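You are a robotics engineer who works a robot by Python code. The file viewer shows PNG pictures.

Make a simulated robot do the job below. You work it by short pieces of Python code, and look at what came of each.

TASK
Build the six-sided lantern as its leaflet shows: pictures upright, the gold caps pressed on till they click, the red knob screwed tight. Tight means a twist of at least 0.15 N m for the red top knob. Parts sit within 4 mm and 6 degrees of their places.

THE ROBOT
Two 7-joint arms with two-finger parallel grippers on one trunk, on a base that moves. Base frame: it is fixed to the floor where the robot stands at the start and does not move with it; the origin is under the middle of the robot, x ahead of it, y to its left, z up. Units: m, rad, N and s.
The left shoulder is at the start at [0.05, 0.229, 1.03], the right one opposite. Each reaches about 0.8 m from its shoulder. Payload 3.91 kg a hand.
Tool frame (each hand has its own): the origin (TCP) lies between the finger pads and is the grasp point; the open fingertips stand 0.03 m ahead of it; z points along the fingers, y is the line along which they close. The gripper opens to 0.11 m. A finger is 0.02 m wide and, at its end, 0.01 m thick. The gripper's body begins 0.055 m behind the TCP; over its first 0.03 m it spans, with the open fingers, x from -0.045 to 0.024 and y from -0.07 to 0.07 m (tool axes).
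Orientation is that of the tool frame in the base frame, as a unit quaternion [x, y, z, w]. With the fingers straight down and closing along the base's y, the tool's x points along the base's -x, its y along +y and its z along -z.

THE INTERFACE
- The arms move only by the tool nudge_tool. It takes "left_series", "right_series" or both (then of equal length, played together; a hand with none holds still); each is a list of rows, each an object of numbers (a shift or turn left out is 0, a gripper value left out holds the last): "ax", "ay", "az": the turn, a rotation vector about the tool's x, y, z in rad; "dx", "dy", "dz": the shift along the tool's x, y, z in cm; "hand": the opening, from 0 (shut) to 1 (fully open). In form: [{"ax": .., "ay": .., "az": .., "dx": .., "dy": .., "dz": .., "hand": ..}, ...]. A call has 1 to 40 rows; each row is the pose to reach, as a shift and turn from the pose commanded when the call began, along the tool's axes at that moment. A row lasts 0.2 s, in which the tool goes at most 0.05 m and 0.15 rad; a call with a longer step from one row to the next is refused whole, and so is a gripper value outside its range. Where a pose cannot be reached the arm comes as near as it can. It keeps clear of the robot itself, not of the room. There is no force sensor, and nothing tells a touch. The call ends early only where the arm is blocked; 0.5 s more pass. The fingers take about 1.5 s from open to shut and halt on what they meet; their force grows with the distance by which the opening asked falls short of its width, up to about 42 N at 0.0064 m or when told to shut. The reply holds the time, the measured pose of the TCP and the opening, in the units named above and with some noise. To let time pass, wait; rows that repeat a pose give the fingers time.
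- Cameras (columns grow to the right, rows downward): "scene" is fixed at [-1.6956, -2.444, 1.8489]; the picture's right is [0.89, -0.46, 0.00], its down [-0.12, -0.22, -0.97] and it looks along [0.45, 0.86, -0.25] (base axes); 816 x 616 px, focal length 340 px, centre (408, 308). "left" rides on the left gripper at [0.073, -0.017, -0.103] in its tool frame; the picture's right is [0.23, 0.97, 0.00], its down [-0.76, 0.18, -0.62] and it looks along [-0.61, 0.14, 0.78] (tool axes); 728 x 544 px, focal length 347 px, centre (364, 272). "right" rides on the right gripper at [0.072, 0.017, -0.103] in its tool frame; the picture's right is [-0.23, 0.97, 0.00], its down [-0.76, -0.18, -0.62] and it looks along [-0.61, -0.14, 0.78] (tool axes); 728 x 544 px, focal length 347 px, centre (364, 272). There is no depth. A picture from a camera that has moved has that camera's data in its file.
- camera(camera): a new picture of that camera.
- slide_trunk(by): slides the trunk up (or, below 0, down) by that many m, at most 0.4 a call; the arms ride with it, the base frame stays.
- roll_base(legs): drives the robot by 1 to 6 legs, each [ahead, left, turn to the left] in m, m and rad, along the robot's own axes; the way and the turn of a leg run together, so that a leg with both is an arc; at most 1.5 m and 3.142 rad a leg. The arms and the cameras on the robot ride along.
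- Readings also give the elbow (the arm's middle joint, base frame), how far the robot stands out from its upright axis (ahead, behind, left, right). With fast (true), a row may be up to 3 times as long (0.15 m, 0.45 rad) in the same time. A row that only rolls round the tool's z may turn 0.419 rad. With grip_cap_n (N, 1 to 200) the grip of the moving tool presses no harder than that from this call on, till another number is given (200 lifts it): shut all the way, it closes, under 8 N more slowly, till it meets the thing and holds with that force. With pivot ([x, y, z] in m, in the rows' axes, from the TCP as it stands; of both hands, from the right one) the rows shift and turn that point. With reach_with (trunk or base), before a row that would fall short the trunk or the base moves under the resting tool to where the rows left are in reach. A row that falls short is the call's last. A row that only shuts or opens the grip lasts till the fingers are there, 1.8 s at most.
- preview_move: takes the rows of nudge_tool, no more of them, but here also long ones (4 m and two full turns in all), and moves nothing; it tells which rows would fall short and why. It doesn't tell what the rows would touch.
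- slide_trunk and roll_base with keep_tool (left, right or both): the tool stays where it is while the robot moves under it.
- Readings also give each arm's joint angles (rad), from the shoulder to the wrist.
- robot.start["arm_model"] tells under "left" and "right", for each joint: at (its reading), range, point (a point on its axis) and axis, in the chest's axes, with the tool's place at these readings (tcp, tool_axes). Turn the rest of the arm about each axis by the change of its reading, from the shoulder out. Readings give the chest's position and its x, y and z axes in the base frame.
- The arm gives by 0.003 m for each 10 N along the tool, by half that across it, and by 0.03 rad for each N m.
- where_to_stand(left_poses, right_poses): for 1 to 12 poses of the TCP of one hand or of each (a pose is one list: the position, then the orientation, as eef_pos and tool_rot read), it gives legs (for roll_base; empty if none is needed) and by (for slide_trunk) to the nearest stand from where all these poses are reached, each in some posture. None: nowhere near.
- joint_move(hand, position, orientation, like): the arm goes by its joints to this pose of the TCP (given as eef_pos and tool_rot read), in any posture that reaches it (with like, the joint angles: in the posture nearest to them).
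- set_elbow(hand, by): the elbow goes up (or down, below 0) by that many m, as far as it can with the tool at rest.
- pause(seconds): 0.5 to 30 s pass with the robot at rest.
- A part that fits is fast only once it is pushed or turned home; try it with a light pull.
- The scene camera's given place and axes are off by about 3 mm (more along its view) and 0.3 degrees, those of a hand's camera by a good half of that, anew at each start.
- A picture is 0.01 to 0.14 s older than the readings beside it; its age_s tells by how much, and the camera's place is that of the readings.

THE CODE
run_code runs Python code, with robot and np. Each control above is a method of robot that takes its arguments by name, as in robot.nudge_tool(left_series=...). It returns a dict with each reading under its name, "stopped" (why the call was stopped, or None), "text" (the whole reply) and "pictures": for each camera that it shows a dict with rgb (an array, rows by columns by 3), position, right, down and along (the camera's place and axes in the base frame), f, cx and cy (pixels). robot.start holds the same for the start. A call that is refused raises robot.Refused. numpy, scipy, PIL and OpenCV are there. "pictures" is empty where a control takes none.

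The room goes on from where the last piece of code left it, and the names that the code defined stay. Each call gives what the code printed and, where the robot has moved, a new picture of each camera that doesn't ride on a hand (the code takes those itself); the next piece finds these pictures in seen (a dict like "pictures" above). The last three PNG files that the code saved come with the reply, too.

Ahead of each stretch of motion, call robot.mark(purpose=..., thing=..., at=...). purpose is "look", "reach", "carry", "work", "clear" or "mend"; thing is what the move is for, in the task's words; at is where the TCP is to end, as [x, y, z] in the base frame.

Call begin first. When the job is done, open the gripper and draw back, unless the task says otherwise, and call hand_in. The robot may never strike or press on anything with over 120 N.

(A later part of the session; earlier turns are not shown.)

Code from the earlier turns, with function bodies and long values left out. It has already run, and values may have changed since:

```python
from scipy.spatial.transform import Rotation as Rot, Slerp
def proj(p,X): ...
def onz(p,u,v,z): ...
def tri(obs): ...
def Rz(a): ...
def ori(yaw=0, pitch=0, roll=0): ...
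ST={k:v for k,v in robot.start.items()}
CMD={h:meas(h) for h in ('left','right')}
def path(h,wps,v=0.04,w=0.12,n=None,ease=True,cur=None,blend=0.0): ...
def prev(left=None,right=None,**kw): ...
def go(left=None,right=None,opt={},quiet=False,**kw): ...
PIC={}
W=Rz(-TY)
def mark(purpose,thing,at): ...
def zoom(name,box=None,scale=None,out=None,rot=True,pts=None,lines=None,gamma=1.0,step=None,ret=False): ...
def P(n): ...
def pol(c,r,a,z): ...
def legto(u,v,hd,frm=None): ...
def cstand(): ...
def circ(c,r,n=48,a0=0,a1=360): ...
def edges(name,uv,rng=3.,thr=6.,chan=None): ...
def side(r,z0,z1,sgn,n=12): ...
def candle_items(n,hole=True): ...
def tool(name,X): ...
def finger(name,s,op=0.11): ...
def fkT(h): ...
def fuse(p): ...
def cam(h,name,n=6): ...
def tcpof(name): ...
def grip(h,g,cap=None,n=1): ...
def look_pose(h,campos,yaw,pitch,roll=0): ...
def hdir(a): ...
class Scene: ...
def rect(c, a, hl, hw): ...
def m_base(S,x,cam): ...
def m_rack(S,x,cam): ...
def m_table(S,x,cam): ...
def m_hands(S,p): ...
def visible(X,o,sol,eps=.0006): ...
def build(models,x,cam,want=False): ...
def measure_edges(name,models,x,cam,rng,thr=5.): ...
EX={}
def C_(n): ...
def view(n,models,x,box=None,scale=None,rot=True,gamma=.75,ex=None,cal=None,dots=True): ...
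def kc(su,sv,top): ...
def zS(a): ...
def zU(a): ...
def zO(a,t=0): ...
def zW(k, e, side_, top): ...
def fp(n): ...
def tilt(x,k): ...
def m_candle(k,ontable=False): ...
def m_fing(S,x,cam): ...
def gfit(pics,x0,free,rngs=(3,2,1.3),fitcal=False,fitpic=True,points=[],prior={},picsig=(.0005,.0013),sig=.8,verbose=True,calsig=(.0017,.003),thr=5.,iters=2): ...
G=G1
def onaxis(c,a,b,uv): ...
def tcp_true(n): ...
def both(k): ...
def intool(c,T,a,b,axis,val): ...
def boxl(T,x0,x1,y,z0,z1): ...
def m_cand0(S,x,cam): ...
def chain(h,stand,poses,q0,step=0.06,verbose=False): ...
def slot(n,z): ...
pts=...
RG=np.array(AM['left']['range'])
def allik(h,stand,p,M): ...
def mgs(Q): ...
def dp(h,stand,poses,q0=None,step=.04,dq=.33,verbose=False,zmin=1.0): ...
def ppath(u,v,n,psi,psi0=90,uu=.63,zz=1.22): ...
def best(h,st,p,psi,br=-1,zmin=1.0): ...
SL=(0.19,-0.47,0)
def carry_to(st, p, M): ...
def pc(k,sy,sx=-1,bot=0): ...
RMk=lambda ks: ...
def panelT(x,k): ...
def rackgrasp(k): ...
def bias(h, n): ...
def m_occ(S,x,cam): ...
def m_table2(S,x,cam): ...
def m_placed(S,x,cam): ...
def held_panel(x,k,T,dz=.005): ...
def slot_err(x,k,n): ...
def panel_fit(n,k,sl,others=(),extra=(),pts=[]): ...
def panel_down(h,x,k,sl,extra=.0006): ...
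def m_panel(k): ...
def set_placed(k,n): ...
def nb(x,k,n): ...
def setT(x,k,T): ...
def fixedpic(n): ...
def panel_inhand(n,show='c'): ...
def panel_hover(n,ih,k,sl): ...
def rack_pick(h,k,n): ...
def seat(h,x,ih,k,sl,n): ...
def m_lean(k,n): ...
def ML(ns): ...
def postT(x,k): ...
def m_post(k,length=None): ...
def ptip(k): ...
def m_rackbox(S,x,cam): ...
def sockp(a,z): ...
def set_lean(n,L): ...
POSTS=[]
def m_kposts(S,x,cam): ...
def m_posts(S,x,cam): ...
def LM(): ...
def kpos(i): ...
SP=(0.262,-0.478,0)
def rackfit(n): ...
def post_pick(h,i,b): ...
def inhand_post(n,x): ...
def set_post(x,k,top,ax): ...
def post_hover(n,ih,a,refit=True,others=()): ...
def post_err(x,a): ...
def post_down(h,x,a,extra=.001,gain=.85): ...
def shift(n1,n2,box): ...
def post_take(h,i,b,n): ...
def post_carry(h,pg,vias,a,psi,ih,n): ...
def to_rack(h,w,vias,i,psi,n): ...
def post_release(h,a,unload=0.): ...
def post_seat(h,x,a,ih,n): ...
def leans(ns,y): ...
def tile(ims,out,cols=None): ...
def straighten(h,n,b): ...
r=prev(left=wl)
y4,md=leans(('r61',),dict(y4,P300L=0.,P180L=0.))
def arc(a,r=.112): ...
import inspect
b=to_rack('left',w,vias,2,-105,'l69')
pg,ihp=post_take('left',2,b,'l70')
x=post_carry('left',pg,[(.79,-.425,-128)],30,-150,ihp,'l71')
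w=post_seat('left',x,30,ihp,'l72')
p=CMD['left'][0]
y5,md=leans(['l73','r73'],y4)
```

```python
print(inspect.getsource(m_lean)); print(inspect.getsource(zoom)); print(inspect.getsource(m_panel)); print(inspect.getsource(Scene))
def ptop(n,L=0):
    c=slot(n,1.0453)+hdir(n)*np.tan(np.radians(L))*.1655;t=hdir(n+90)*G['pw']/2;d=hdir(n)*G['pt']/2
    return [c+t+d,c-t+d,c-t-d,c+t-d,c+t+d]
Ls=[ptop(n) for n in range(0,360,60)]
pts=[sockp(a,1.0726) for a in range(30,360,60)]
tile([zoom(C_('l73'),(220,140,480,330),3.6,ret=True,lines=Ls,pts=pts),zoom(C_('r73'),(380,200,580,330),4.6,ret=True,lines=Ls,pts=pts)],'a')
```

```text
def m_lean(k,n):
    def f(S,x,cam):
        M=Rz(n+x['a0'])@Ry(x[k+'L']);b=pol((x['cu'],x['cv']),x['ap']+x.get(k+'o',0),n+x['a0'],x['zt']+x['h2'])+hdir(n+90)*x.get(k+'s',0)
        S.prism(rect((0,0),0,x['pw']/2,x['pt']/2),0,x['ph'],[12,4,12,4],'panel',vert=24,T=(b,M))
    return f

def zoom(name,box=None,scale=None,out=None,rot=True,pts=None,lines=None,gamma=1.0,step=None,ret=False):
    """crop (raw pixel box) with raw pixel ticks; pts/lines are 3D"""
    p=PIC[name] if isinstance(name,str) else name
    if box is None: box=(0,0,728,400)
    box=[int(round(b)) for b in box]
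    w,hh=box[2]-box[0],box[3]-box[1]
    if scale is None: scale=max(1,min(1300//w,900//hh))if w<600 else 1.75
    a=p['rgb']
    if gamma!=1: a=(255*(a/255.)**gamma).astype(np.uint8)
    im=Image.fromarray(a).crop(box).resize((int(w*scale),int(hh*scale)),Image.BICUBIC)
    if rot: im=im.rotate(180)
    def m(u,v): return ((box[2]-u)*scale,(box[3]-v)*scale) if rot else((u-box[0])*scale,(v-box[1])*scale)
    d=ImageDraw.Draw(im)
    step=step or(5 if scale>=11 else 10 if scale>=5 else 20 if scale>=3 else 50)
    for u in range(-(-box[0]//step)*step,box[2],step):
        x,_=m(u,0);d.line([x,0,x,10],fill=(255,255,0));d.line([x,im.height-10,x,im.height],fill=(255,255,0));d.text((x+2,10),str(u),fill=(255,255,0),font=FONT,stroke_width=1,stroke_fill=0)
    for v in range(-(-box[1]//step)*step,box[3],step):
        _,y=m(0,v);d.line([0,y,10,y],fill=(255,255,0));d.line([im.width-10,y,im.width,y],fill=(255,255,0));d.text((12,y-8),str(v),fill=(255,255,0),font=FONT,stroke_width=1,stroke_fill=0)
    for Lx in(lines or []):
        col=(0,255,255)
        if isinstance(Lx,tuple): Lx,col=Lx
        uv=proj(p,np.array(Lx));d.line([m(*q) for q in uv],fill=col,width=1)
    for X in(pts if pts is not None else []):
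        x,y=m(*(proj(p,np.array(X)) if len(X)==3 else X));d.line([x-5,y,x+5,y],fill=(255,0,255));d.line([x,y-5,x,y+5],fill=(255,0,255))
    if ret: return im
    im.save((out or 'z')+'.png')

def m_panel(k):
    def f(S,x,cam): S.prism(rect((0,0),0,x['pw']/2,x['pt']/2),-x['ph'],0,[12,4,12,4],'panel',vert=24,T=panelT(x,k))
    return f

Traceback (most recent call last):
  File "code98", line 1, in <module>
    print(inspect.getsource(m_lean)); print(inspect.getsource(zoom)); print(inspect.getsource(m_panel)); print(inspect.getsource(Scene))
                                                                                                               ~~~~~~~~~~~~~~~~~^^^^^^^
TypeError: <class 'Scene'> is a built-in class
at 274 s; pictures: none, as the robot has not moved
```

```python
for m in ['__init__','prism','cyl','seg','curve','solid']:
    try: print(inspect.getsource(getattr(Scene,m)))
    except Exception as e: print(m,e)
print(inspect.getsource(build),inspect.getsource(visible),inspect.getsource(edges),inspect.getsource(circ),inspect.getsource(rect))
def ptop(n,L=0):
    c=slot(n,1.0453)+hdir(n)*np.tan(np.radians(L))*.1655;t=hdir(n+90)*G['pw']/2;d=hdir(n)*G['pt']/2
    return [c+t+d,c-t+d,c-t-d,c+t-d,c+t+d]
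Ls=[ptop(n) for n in range(0,360,60)]
pts=[sockp(a,1.0726) for a in range(30,360,60)]
tile([zoom(C_('l73'),(220,140,480,330),3.6,ret=True,lines=Ls,pts=pts),zoom(C_('r73'),(380,200,580,330),4.6,ret=True,lines=Ls,pts=pts)],'a')
```

```text
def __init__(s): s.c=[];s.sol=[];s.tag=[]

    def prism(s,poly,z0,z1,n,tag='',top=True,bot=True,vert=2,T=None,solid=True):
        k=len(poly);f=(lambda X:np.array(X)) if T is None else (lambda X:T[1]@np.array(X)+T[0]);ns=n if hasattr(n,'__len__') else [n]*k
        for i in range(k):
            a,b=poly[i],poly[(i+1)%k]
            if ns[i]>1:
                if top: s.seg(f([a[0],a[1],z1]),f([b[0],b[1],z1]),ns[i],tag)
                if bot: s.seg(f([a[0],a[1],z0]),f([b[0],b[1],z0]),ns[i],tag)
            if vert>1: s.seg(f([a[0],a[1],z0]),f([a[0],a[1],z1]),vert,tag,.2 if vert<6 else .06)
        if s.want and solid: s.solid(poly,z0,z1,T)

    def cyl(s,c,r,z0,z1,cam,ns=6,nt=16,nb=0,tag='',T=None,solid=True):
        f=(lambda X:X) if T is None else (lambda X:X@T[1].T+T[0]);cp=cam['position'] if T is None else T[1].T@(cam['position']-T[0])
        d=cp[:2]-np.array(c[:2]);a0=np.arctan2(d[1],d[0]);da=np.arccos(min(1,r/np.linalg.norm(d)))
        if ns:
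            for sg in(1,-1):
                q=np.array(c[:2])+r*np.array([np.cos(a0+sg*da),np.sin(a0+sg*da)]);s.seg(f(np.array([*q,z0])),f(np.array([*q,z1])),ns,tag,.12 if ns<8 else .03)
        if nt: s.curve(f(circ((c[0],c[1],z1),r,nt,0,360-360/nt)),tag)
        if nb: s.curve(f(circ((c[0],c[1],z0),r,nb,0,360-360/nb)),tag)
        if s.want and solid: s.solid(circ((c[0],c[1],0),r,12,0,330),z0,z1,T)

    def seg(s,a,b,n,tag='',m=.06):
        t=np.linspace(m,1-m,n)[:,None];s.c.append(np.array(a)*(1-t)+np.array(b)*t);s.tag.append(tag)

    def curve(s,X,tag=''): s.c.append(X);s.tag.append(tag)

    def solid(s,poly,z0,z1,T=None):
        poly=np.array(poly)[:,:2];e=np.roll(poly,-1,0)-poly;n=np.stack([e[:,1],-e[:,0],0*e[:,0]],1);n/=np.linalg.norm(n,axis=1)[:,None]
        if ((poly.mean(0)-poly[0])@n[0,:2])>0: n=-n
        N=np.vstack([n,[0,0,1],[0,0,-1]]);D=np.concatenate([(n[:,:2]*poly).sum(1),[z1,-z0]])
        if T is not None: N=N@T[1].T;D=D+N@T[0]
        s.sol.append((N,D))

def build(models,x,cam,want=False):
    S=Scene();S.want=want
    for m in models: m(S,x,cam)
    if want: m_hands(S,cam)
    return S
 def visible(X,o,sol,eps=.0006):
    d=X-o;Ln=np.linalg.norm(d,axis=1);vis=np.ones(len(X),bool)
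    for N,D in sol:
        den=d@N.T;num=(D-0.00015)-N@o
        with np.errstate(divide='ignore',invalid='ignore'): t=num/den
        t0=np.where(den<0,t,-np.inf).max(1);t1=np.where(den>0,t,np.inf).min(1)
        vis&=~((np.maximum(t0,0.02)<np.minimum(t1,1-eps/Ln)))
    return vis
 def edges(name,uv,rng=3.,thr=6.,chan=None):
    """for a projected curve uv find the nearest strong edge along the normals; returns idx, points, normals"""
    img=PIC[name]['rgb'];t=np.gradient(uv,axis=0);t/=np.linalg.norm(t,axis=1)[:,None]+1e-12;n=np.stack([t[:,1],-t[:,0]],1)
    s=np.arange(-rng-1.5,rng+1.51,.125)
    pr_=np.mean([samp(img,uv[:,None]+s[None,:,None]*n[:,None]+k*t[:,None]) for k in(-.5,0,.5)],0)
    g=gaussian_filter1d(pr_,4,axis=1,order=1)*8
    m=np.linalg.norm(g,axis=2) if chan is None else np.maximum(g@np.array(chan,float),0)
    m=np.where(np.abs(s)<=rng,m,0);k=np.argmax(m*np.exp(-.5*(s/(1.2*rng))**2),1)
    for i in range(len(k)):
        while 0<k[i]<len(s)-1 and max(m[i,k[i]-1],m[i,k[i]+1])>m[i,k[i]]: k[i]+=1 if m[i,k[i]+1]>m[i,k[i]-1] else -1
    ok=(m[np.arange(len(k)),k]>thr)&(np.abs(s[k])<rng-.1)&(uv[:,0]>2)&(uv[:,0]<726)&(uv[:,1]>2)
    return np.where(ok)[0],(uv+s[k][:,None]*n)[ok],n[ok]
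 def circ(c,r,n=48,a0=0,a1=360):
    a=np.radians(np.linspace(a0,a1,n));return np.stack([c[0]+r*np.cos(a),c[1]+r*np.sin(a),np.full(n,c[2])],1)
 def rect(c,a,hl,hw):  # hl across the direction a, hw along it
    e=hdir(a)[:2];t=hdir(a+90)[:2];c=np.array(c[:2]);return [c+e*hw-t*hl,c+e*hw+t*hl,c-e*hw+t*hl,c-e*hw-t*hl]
at 274 s; pictures: a.png
```

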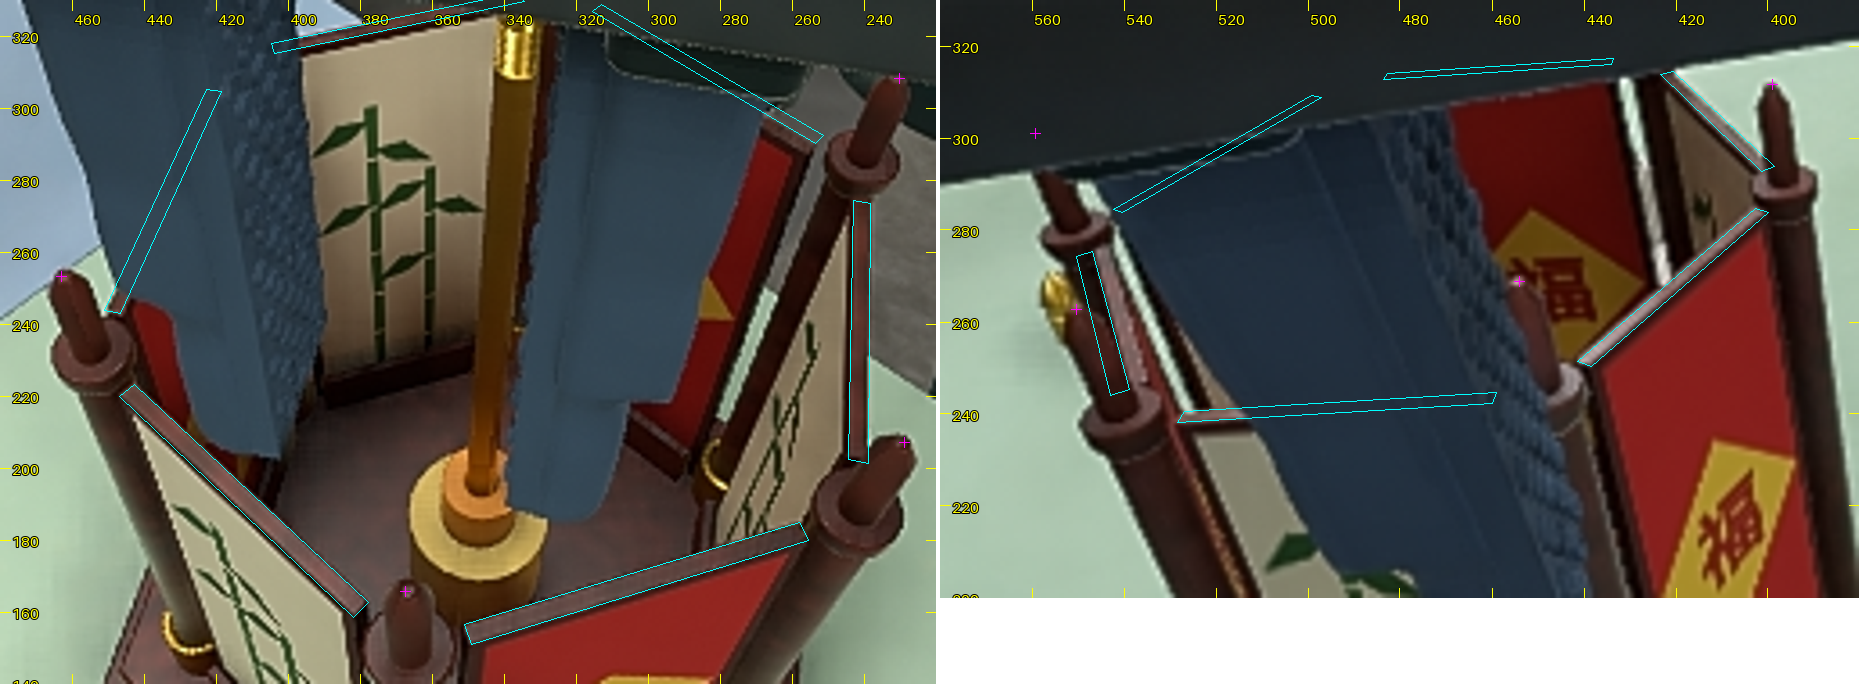

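```python
ims=[]
for n in PIC:
    if 'rgb' not in PIC[n] or PIC[n].get('hand') not in('left','right'): continue
    c=C_(n);X=np.array([1.02,.28,.86])
    d=(X-c['position'])
    if d@c['along']<.05: continue
    uv=proj(c,X)
    if 0<uv[0]<728 and 0<uv[1]<380: print(n,np.round(uv),round(np.linalg.norm(d),2),np.round(c['position'],2))
for n in ['l13','l14','l25','r24']:
    uv=proj(C_(n),np.array([1.02,.28,.86]));u,v=uv
    ims.append(zoom(C_(n),(u-80,v-55,u+80,v+55),5.5,ret=True,gamma=.7))
tile(ims[:2],'a');tile(ims[2:],'b')
```

```text
l1 [572. 182.] 0.86 [ 0.33 -0.06  1.25]
l2 [572. 124.] 0.93 [ 0.33 -0.07  1.39]
l3 [559. 184.] 1.17 [ 0.54 -0.65  1.39]
l4 [558. 184.] 1.17 [ 0.54 -0.65  1.39]
fl1 [572. 182.] 0.86 [ 0.33 -0.06  1.25]
fl3 [559. 184.] 1.17 [ 0.54 -0.65  1.39]
r13 [189. 337.] 0.75 [ 0.48 -0.01  1.3 ]
l13 [394. 178.] 0.87 [0.28 0.43 1.29]
r14 [189. 337.] 0.75 [ 0.48 -0.01  1.3 ]
l14 [705. 201.] 0.48 [0.66 0.36 1.17]
l16 [563. 352.] 0.85 [0.36 0.54 1.32]
r24 [ 79. 262.] 0.51 [0.65 0.12 1.17]
r61 [405. 369.] 1.24 [ 0.57 -0.81  1.24]
r73 [405. 369.] 1.24 [ 0.57 -0.81  1.24]
at 274 s; pictures: a.png, b.png
```

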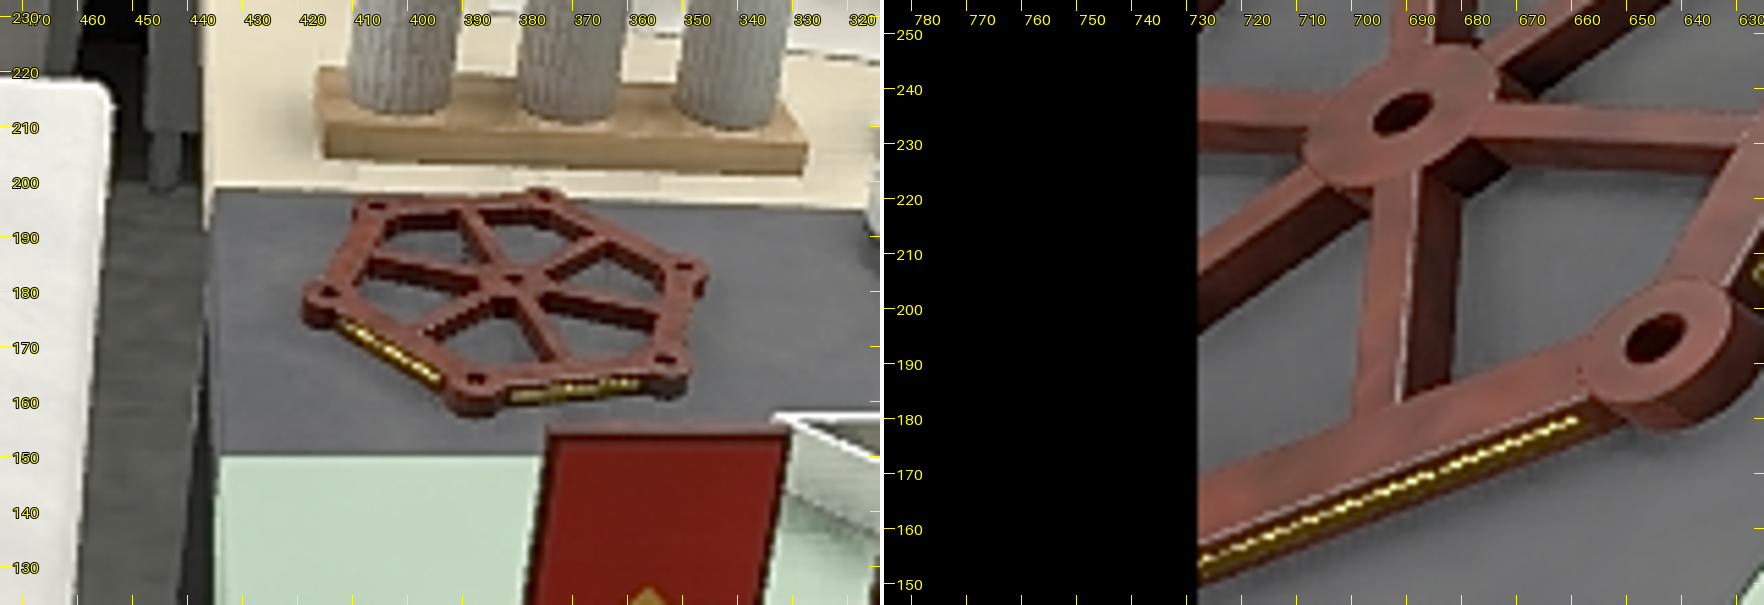

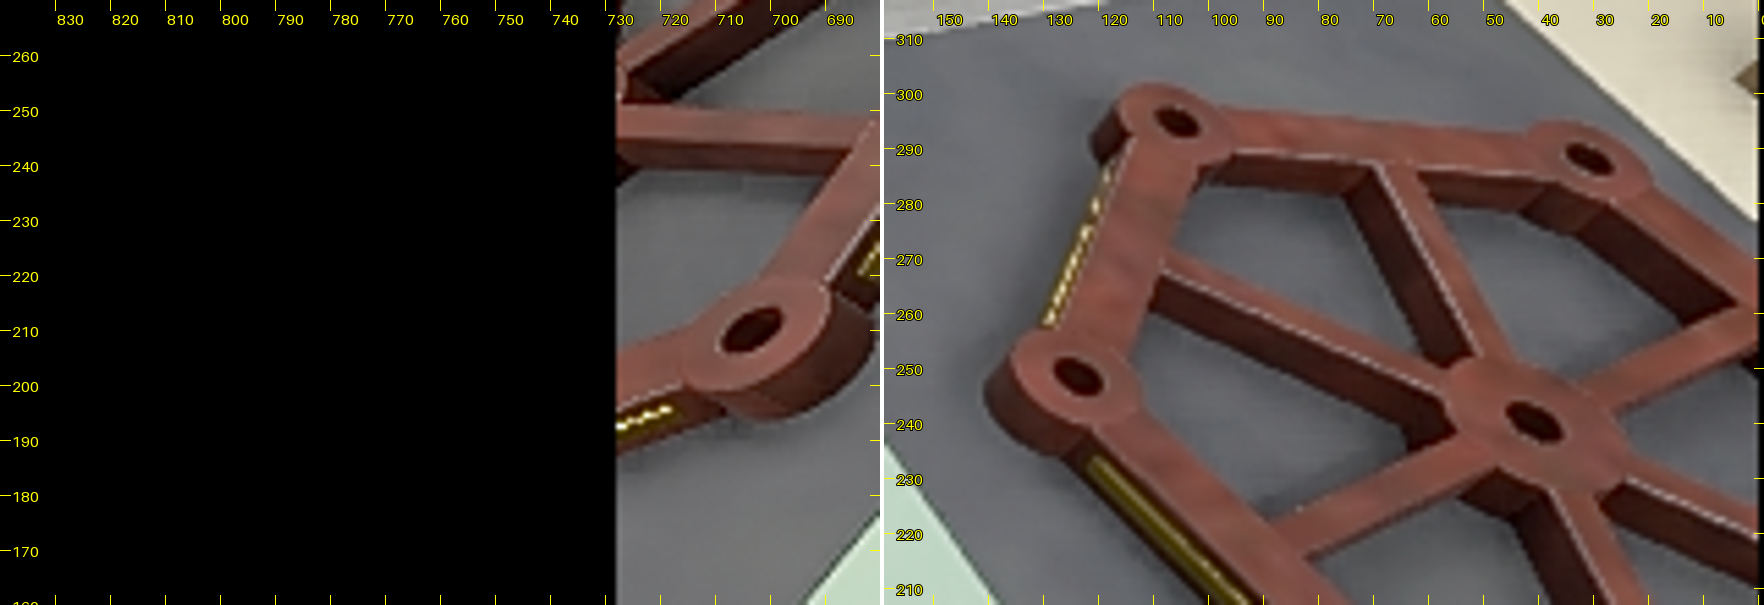

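```python
print(tri([(C_('l14'),693.5,235.5),(C_('r24'),40.7,240.2),(C_('l13'),380.5,182.3)]))
print(tri([(C_('l14'),647.5,194.6),(C_('r24'),123.6,248.3),(C_('l25'),713.3,210)]))
for q in [(123.6,248.3),(105.6,295),(30.6,288.2)]: print(onz(C_('r24'),*q,.861))
for q in [(387.5,164.3),(353,167.6),(414.8,180),(349.5,184.6),(405.5,195.6),(375.3,197.4)]: print(onz(C_('l13'),*q,.861))
```

```text
(array([1.0361, 0.2446, 0.8631]), [array([-1.3,  0.4]), array([-0.4,  0.1]), array([0.4, 0.1])])
(array([0.9588, 0.2745, 0.8637]), [array([2.3, 0. ]), array([-1.8,  2. ]), array([-6.1, -0.6])])
[0.9578 0.274  0.861 ]
[1.0235 0.3297 0.861 ]
[1.1041 0.3007 0.861 ]
[0.9591 0.2724 0.861 ]
[0.9742 0.1879 0.861 ]
[1.0252 0.3287 0.861 ]
[1.0546 0.1583 0.861 ]
[1.1055 0.2985 0.861 ]
[1.1212 0.2143 0.861 ]
at 274 s; pictures: none, as the robot has not moved
```

```python
def frameT(x,k='F'): return np.array([x[k+'u'],x[k+'v'],x[k+'z']]),tilt(x,k)@Rz(x[k+'y'])
def m_frame(k='F'):
  def f(S,x,cam):
    T=frameT(x,k);t=x['ft'];R=x['fR'];ap=R*np.cos(np.pi/6);F=lambda X:np.array(X)@T[1].T+T[0]
    for i in range(6):
        q=pol((0,0),R,30+60*i,0)
        S.curve(F(circ((q[0],q[1],t),x['fh'],14,0,334)),'hole')
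        S.curve(F(circ((q[0],q[1],t),x['fb'],10,30+60*i-70,30+60*i+70)),'boss')
        S.curve(F(circ((q[0],q[1],0),x['fb'],10,30+60*i-70,30+60*i+70)),'boss')
        if S.want: S.solid(circ((q[0],q[1],0),x['fb']*.97,12,0,330),0,t,T)
        e=hdir(60*i);s=hdir(60*i+90);e0=.5*(t-x['fr_t'])
        for sg in(1,-1):
            for z in(e0,t-e0):
                if sg==1: S.seg(F(e*(ap+x['frw']/2)-s*.028+[0,0,z]),F(e*(ap+x['frw']/2)+s*.028+[0,0,z]),10,'rim')
                else:
                    for s2 in(1,-1): S.seg(F(e*(ap-x['frw']/2)+s2*s*.007+[0,0,z]),F(e*(ap-x['frw']/2)+s2*s*.028+[0,0,z]),5,'rim')
                S.seg(F(e*.02+sg*s*x['fsw']/2+[0,0,z]),F(e*.062+sg*s*x['fsw']/2+[0,0,z]),8,'spoke')
        if S.want:
            S.solid(rect(e*ap,60*i,.04,x['frw']/2),e0,t-e0,T);S.solid(rect(e*.04,60*i,x['fsw']/2,.03),e0,t-e0,T)
        S.curve(F(circ((0,0,t),x['fH'],4,60*i+19,60*i+41)),'hub')
    S.curve(F(circ((0,0,t),x['fHh'],16,0,337)),'hole')
    if S.want: S.solid(circ((0,0,0),x['fH']*.97,12,0,330),0,t,T)
  return f
G.update(Fu=1.040,Fv=.244,Fz=G['zt'],Fy=10.3,Fa=0.,Fb=0.,ft=.011,fR=.085,fh=.0047,fb=.012,fr_t=.010,frw=.016,fsw=.008,fH=.017,fHh=.005)
y=dict(G);ns=['l13','l14','r24','l25']
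print([ (n,n in EX) for n in ns])
y,_,ex=gfit({n:[m_frame(),m_table2] for n in ns},y,['Fu','Fv','Fy'],rngs=(5,3),verbose=2,picsig=(.001,.002))
y,_,ex=gfit({n:[m_frame(),m_table2] for n in ns},y,['Fu','Fv','Fy','ft','fR','fh','fb','fr_t','frw','fsw','fH','fHh'],rngs=(3,2,1.3),verbose=2,picsig=(.001,.002))
tile([view('l14',[m_frame()],y,(590,140,728,300),5,ex=ex),view('r24',[m_frame()],y,(0,170,160,320),5.5,ex=ex)],'a')
```

```text
[('l13', True), ('l14', True), ('r24', True), ('l25', True)]
Fu=1.0370(0.2) Fv=0.2435(0.2) Fy=10.0580(63.7)
l13(566, 0.31)[-1.4, 0.4, 1.6, -0.6, 1.4, -0.8]  l14(384, 0.36)[-0.2, 1.2, -1.7, 1.7, -1.0, 1.2]  r24(435, 0.29)[-0.4, 0.6, -1.1, -0.5, -0.6, 2.5]  l25(260, 0.3)[-0.1, 0.2, -1.4, 1.2, -1.3, -0.2]
Fu=1.0364(0.3) Fv=0.2440(0.2) Fy=10.1401(65.3) ft=0.0118(0.2) fR=0.0850(0.1) fh=0.0045(0.1) fb=0.0119(0.1) fr_t=0.0109(0.1) frw=0.0137(0.1) fsw=0.0077(0.1) fH=0.0160(0.1) fHh=0.0048(0.2)
l13(528, 0.16)[0.2, 0.5, 0.1, -1.3, 0.3, -0.2]  l14(393, 0.15)[-0.4, 0.8, -1.6, 0.6, -0.2, 0.6]  r24(440, 0.1)[-0.1, 0.8, -0.9, -0.6, -0.5, 1.0]  l25(254, 0.11)[-0.3, 0.1, -1.4, 0.5, -0.5, -0.7]
at 274 s; pictures: a.png
```

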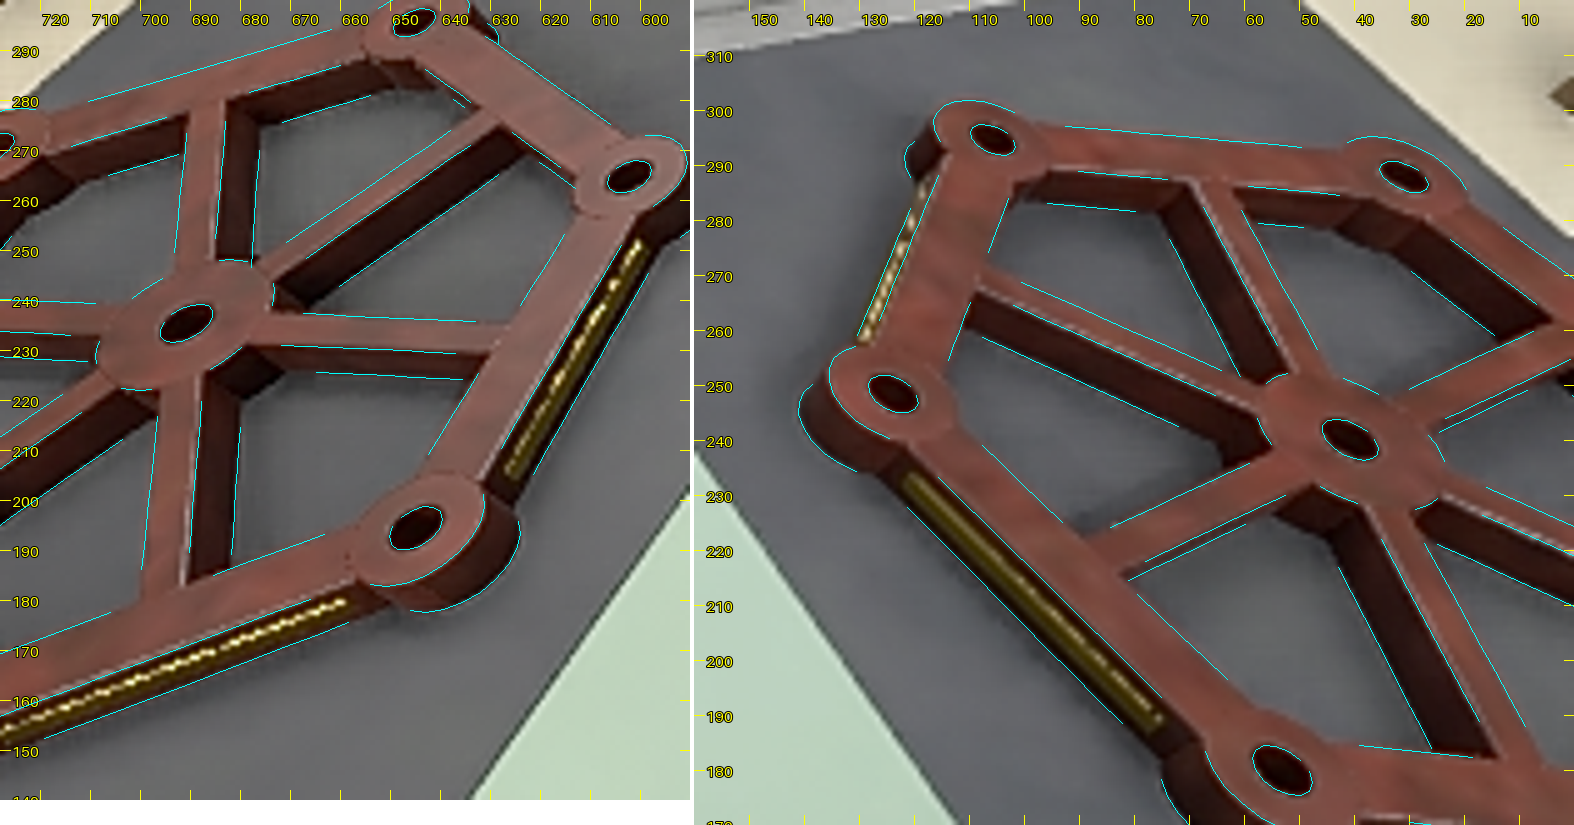

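```python
G.update({k:y[k] for k in ['Fu','Fv','Fy','ft','fR','fh','fb','fr_t','frw','fsw','fH','fHh']});EX.update(ex)
print(ST['stands out'],ST['chest position'],ST['chest axes'],ST['trunk travel left (down, up)'],cstand())
print(robot.start['text'][:3000])
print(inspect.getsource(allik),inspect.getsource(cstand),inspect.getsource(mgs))
tile([zoom('l13',(0,0,728,400),1.3,ret=True,gamma=.7),zoom('l16',(0,0,728,400),1.3,ret=True,gamma=.7)],'a')
tile([zoom('l1',(0,0,728,400),1.3,ret=True,gamma=.7),zoom('l2',(0,0,728,400),1.3,ret=True,gamma=.7)],'b')
```

```text
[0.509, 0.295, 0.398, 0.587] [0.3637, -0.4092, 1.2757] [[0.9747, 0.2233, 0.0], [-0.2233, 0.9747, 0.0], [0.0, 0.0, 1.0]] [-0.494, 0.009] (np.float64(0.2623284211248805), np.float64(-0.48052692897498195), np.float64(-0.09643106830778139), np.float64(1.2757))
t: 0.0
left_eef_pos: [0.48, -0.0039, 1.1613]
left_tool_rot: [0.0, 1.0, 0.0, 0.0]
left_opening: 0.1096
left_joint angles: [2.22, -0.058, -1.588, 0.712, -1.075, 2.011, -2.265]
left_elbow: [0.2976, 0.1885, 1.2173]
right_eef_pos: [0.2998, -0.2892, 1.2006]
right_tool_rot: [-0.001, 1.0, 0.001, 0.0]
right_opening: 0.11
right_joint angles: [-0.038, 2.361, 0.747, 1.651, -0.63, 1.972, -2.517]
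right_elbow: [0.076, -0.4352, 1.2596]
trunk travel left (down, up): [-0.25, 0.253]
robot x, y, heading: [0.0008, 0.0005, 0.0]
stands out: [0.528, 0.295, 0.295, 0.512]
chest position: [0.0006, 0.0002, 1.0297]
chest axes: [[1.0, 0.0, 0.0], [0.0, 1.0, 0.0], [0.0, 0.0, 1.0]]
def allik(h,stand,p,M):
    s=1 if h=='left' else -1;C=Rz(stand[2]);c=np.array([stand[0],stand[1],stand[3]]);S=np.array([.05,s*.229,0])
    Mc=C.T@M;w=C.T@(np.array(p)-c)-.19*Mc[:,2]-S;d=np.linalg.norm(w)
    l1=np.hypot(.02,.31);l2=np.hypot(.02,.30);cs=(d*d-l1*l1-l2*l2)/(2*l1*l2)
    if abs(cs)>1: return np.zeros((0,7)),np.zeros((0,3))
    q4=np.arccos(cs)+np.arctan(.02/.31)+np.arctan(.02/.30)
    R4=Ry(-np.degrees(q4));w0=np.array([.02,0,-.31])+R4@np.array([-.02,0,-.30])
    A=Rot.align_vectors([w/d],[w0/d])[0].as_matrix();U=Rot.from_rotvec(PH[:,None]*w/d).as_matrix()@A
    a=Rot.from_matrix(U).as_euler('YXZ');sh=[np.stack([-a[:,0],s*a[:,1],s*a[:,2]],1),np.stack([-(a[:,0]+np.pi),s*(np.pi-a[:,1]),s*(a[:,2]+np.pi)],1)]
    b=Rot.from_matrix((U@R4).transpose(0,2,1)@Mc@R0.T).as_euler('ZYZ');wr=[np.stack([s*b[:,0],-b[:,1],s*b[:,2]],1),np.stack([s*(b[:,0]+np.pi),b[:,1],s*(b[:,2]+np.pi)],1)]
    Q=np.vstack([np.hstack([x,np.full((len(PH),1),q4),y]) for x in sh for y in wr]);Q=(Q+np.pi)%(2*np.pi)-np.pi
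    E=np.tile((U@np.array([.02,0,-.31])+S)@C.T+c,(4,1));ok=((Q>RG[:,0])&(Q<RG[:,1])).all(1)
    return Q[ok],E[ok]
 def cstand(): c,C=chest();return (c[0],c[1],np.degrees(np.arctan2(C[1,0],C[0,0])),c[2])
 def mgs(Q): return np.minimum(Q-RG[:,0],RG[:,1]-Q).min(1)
at 274 s; pictures: a.png, b.png
```

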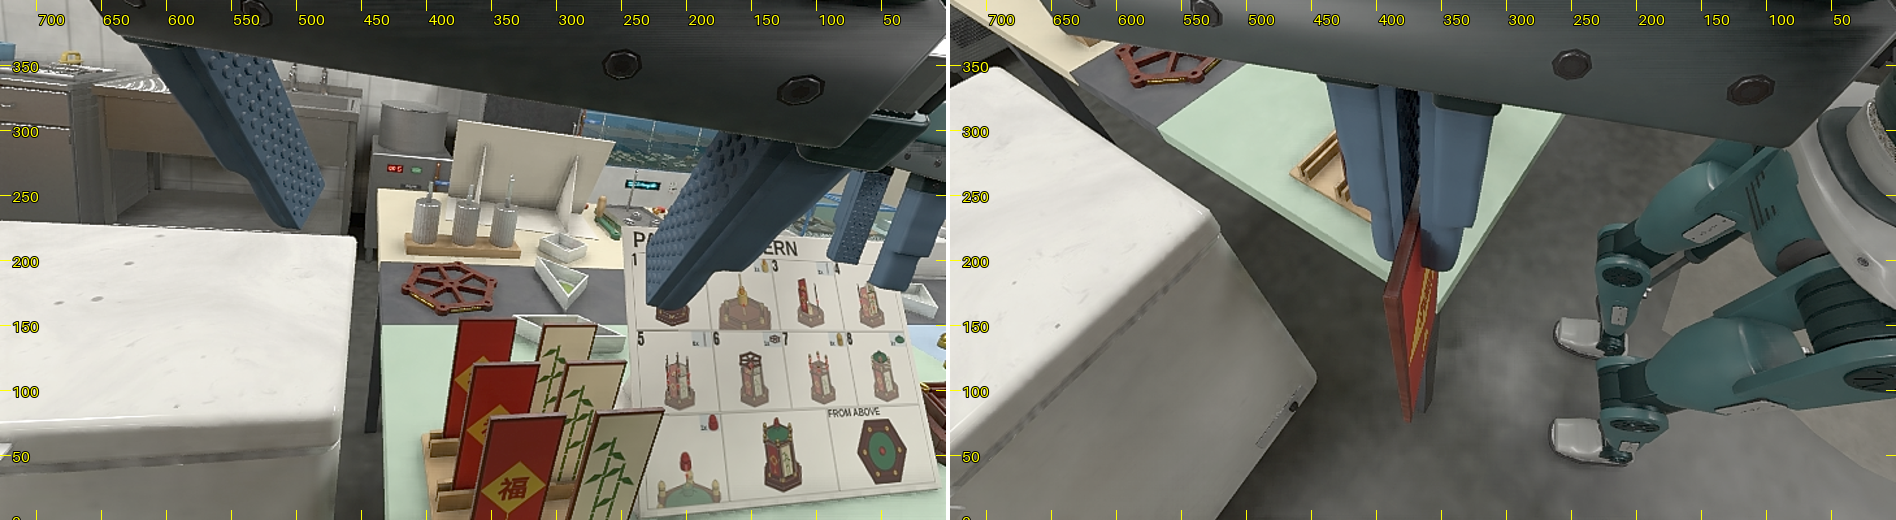

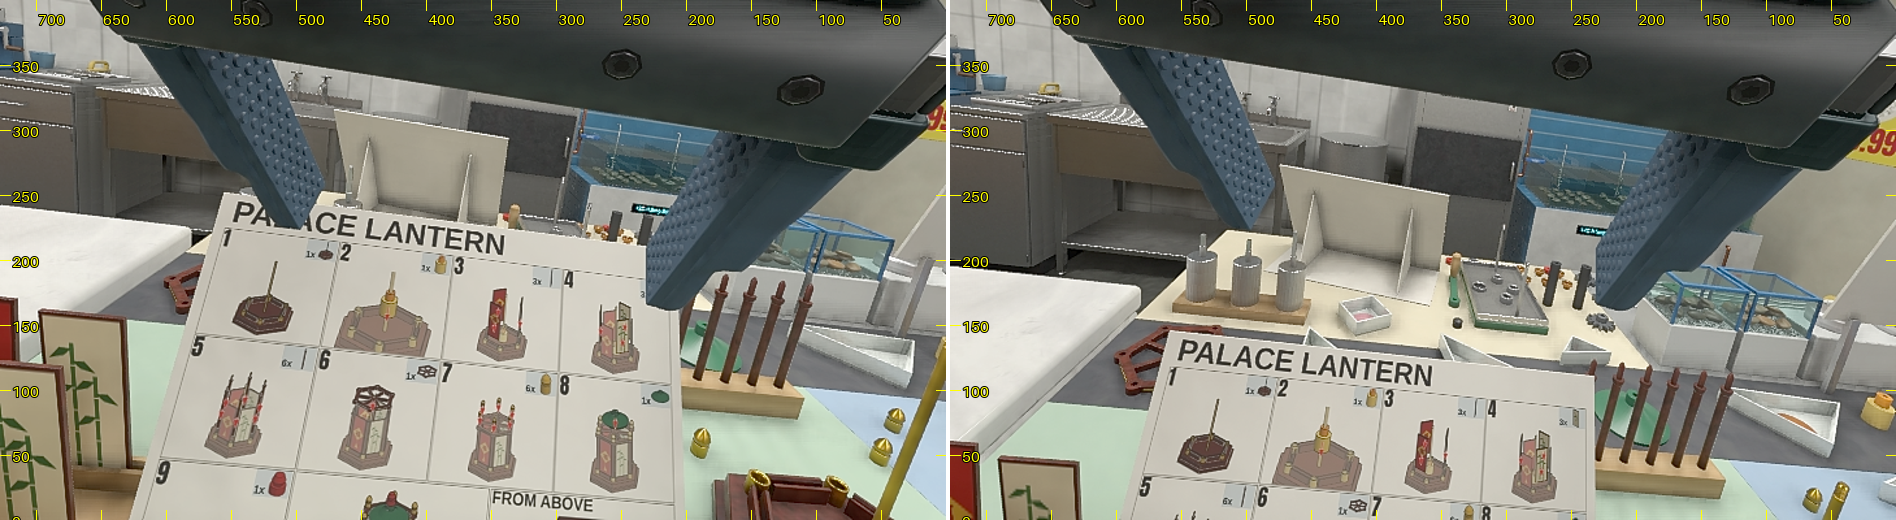

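```python
print(PIC['l16'].keys())
print([n for n in PIC])
for n in PIC:
    if 'chest' in PIC[n]: print(n,PIC[n]['chest'])
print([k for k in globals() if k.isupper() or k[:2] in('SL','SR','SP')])
tile([zoom('l16',(0,0,300,330),3,ret=True,gamma=.6),zoom('l73',(0,100,300,330),3,ret=True,gamma=.6)],'a')
```

```text
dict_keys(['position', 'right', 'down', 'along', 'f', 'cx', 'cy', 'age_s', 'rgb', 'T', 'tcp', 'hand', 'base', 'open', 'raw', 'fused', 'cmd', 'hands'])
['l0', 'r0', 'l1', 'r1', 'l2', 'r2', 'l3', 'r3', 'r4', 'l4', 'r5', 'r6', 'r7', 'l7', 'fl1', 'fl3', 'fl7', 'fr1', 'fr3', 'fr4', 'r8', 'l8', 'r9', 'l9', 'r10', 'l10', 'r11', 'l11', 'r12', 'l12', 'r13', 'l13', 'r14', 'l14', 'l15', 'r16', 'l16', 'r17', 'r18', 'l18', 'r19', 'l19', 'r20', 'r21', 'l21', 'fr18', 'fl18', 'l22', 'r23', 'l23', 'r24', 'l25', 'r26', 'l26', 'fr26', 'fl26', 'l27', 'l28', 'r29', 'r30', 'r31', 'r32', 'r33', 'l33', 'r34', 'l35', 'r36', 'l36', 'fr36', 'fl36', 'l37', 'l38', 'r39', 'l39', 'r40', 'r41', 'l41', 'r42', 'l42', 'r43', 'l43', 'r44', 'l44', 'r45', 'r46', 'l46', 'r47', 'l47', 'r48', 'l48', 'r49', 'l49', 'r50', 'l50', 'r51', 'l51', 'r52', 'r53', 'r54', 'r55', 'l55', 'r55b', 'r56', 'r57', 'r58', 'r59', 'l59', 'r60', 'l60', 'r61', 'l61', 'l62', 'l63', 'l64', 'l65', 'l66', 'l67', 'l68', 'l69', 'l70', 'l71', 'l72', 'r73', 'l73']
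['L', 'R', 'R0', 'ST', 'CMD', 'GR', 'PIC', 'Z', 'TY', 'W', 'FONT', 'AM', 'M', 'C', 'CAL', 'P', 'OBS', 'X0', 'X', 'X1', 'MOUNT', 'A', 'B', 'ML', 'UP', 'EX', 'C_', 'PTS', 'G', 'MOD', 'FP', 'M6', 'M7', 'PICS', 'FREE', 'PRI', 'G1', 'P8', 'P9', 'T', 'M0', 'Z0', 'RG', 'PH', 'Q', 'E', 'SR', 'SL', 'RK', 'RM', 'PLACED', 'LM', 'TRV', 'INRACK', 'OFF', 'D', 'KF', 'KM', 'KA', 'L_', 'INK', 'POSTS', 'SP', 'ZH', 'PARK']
at 274 s; pictures: a.png
```

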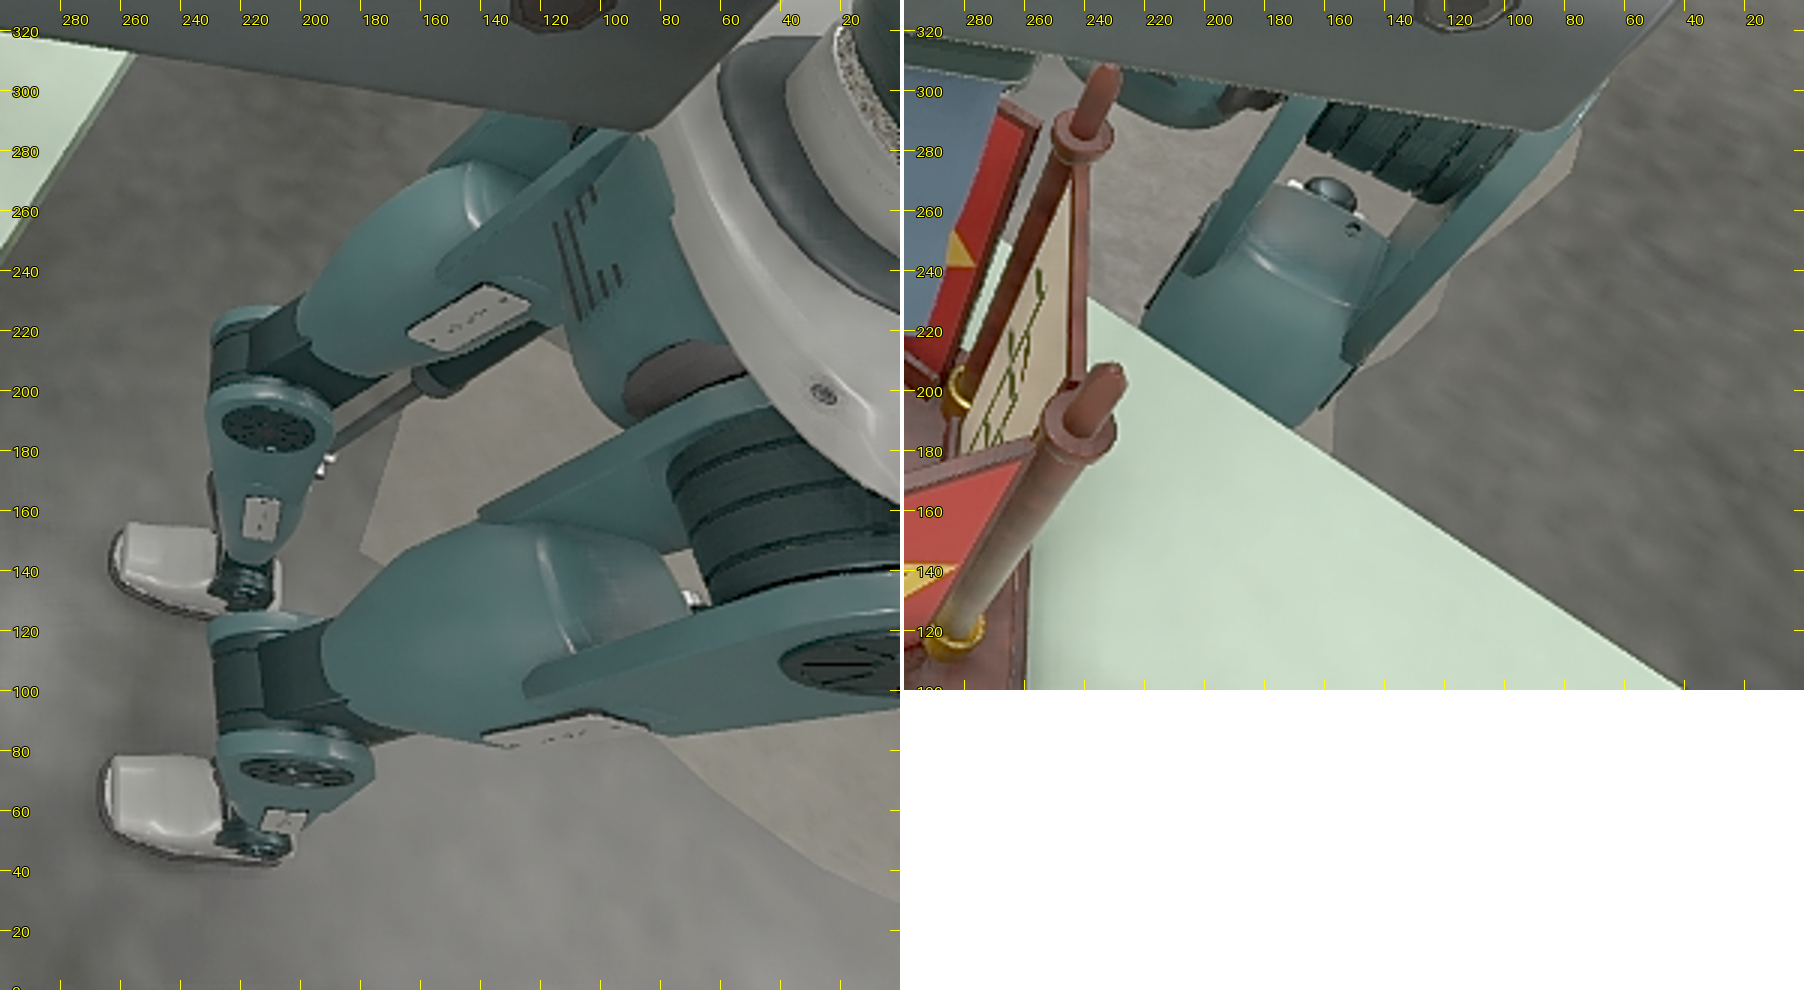

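```python
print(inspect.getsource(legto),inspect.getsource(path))
SF=(.258,.03,-25.)
RS=.034;FT=.0318   # grip radius on the spoke, TCP to finger end
def fgrasp(c,psi,pit=15,zb=None):
    M=ori(psi,pit);tip=np.array([c[0],c[1],zb+.0035])-hdir(psi)*RS
    return tip-M[:,2]*FT,M
pg,Mg=fgrasp((G['Fu'],G['Fv']),G['Fy'],15,G['zt']);print(pg)
for zc in(1.275,1.25,1.22):
    print(zc,best('left',SF+(zc,),pg,Mg),best('left',SF+(zc,),pg+[0,0,.3]-[.1,0,0],Mg))
for psi in(0,-60):
  for st in(SP,SL):
    for z in(1.048,1.14):
        p,M=fgrasp((G['cu'],G['cv']),psi,15,z);print(psi,st,z,best('left',tuple(st[:3])+(1.275,),p,M))
pt=np.array([.86,.23,1.19]);p1,M1=carry_to(SF,pt,Mg);print(p1,M1)
print(RG)
```

```text
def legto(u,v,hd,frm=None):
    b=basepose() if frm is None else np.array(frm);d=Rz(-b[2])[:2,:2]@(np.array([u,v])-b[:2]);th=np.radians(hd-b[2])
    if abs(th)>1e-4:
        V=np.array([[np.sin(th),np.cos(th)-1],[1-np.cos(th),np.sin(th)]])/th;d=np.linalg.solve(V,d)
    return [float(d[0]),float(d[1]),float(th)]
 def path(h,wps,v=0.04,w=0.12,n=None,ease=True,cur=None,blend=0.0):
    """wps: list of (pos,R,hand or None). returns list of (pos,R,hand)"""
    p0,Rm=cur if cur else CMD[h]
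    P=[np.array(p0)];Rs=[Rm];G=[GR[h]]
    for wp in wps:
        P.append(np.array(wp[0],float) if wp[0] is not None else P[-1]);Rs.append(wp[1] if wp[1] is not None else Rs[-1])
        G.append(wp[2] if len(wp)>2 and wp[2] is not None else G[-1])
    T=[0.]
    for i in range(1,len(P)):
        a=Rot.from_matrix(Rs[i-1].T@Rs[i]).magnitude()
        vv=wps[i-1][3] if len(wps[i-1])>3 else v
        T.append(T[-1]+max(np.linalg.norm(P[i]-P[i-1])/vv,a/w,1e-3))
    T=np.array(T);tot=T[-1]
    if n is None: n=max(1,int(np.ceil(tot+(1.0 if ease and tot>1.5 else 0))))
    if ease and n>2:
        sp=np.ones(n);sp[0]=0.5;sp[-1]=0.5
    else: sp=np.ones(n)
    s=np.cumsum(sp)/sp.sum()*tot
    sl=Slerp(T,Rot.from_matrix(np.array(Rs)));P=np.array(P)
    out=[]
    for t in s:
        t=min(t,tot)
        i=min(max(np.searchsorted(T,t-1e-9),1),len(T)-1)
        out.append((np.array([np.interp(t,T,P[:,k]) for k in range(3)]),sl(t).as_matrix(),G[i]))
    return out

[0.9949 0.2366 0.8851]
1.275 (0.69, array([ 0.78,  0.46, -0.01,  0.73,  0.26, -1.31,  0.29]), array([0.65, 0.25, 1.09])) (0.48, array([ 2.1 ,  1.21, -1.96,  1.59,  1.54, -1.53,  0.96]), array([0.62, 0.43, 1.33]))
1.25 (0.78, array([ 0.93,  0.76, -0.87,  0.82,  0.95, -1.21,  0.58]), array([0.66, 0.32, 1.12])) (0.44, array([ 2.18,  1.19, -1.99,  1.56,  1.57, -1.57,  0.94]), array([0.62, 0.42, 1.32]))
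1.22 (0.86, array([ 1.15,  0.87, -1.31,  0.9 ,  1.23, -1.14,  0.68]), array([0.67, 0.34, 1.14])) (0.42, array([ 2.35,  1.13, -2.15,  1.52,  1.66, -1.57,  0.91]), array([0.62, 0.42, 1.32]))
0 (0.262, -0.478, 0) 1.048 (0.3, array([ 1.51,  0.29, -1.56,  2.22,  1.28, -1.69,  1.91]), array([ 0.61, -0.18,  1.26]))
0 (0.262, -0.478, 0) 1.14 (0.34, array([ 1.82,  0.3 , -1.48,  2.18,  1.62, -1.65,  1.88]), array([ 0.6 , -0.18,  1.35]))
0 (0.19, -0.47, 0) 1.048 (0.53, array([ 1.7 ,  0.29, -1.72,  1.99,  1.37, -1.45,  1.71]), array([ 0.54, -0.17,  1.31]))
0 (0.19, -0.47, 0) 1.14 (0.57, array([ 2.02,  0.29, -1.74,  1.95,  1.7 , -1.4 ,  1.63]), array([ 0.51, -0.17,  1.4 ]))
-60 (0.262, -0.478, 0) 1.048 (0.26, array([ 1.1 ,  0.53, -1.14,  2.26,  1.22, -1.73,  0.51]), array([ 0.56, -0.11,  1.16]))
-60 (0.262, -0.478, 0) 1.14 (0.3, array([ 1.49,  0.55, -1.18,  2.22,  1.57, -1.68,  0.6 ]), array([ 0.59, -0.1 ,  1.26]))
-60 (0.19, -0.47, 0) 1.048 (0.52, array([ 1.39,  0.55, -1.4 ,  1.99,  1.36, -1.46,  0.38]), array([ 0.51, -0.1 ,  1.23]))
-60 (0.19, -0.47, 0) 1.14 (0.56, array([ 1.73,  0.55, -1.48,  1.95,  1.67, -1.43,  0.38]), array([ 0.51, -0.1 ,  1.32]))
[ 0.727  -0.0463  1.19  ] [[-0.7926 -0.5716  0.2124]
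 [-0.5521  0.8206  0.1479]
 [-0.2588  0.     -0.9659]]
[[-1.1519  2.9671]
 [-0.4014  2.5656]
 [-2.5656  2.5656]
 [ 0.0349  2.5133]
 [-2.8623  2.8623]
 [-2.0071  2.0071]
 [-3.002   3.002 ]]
at 274 s; pictures: none, as the robot has not moved
```

```python
p1[2]=1.20
mark('reach','top frame',pg)
p=CMD['left'][0]
wl=[([.70,-.39,1.195],ori(-135,0),0.22),([.715,-.22,1.205],ori(-50,8)),(p1,M1)]
wr=[([.62,-.72,1.21],ori(80,28),0.6)]
r=prev(left=wl,right=wr,v=.045,w=.14);assert 'every row' in r['text']
go(left=wl,right=wr,v=.045,w=.14)
both(74)
print(W@ST['left_elbow'],W@ST['right_elbow'],ST['chest position'])
tile([zoom('l74',(0,0,728,400),1.3,ret=True,gamma=.8),zoom('r74',(0,0,728,400),1.3,ret=True,gamma=.8)],'a')
```

```text
left hand would fall short: row 24, 25 (row 24: joint 7 at its end (1 is at the shoulder); short by 0.006 m and 2.339 rad; another posture of the arm reaches the last pose; with reach_with the robot looks for a place from which the rows are in reach)
Traceback (most recent call last):
  File "code106", line 6, in <module>
    r=prev(left=wl,right=wr,v=.045,w=.14);assert 'every row' in r['text']
                                                 ^^^^^^^^^^^^^^^^^^^^^^^^
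AssertionError
at 274 s; pictures: scene
```

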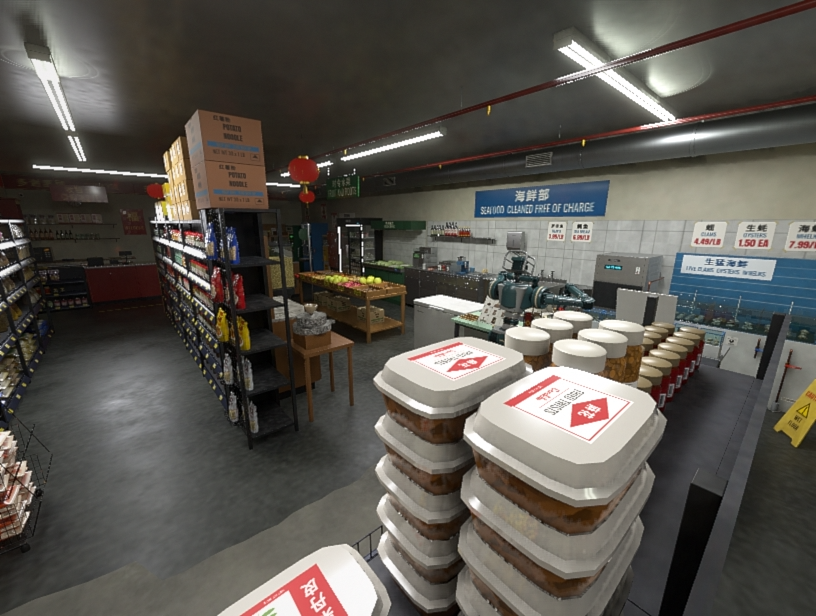

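```python
def rows(h,pth):
    p0,Rm=CMD[h];o=[];last=np.zeros(3)
    for p,M,g in pth:
        d=Rm.T@(p-p0)*100;a=Rot.from_matrix(Rm.T@M).as_rotvec();n=np.linalg.norm(a)
        if n>1e-6: a=min([a+k*2*np.pi*a/n for k in(0,-1,1)],key=lambda b:np.linalg.norm(b-last))
        last=a
        r=dict(dx=float(d[0]),dy=float(d[1]),dz=float(d[2]),ax=float(a[0]),ay=float(a[1]),az=float(a[2]))
        if g is not None: r['hand']=float(g)
        o.append(r)
    return o
r=prev(left=wl,right=wr,v=.045,w=.14);assert 'every row' in r['text']
go(left=wl,right=wr,v=.045,w=.14)
both(74)
print(W@ST['left_elbow'],W@ST['right_elbow'],ST['chest position'])
tile([zoom('l74',(0,0,728,400),1.3,ret=True,gamma=.8),zoom('r74',(0,0,728,400),1.3,ret=True,gamma=.8)],'a')
```

```text
every row is in reach
left pos [ 0.7283 -0.0458  1.1989] err mm [ 1.2  0.5 -1.1] rot err deg [-0.02 -0.3  -0.29] open 0.0248 q [ 2.19  1.25 -1.99  1.72  1.55 -1.58  1.03]
right pos [ 0.6196 -0.7205  1.2087] err mm [-0.4 -0.5 -1.3] rot err deg [-0.31  0.17 -0.05] open 0.0658 q [ 1.48  1.33 -1.11  2.15  2.02 -1.48 -0.52]
[0.4096 0.0336 1.3357] [ 0.4013 -1.0041  1.278 ] [0.3637, -0.4092, 1.276]
at 280 s; pictures: scene, a.png
```

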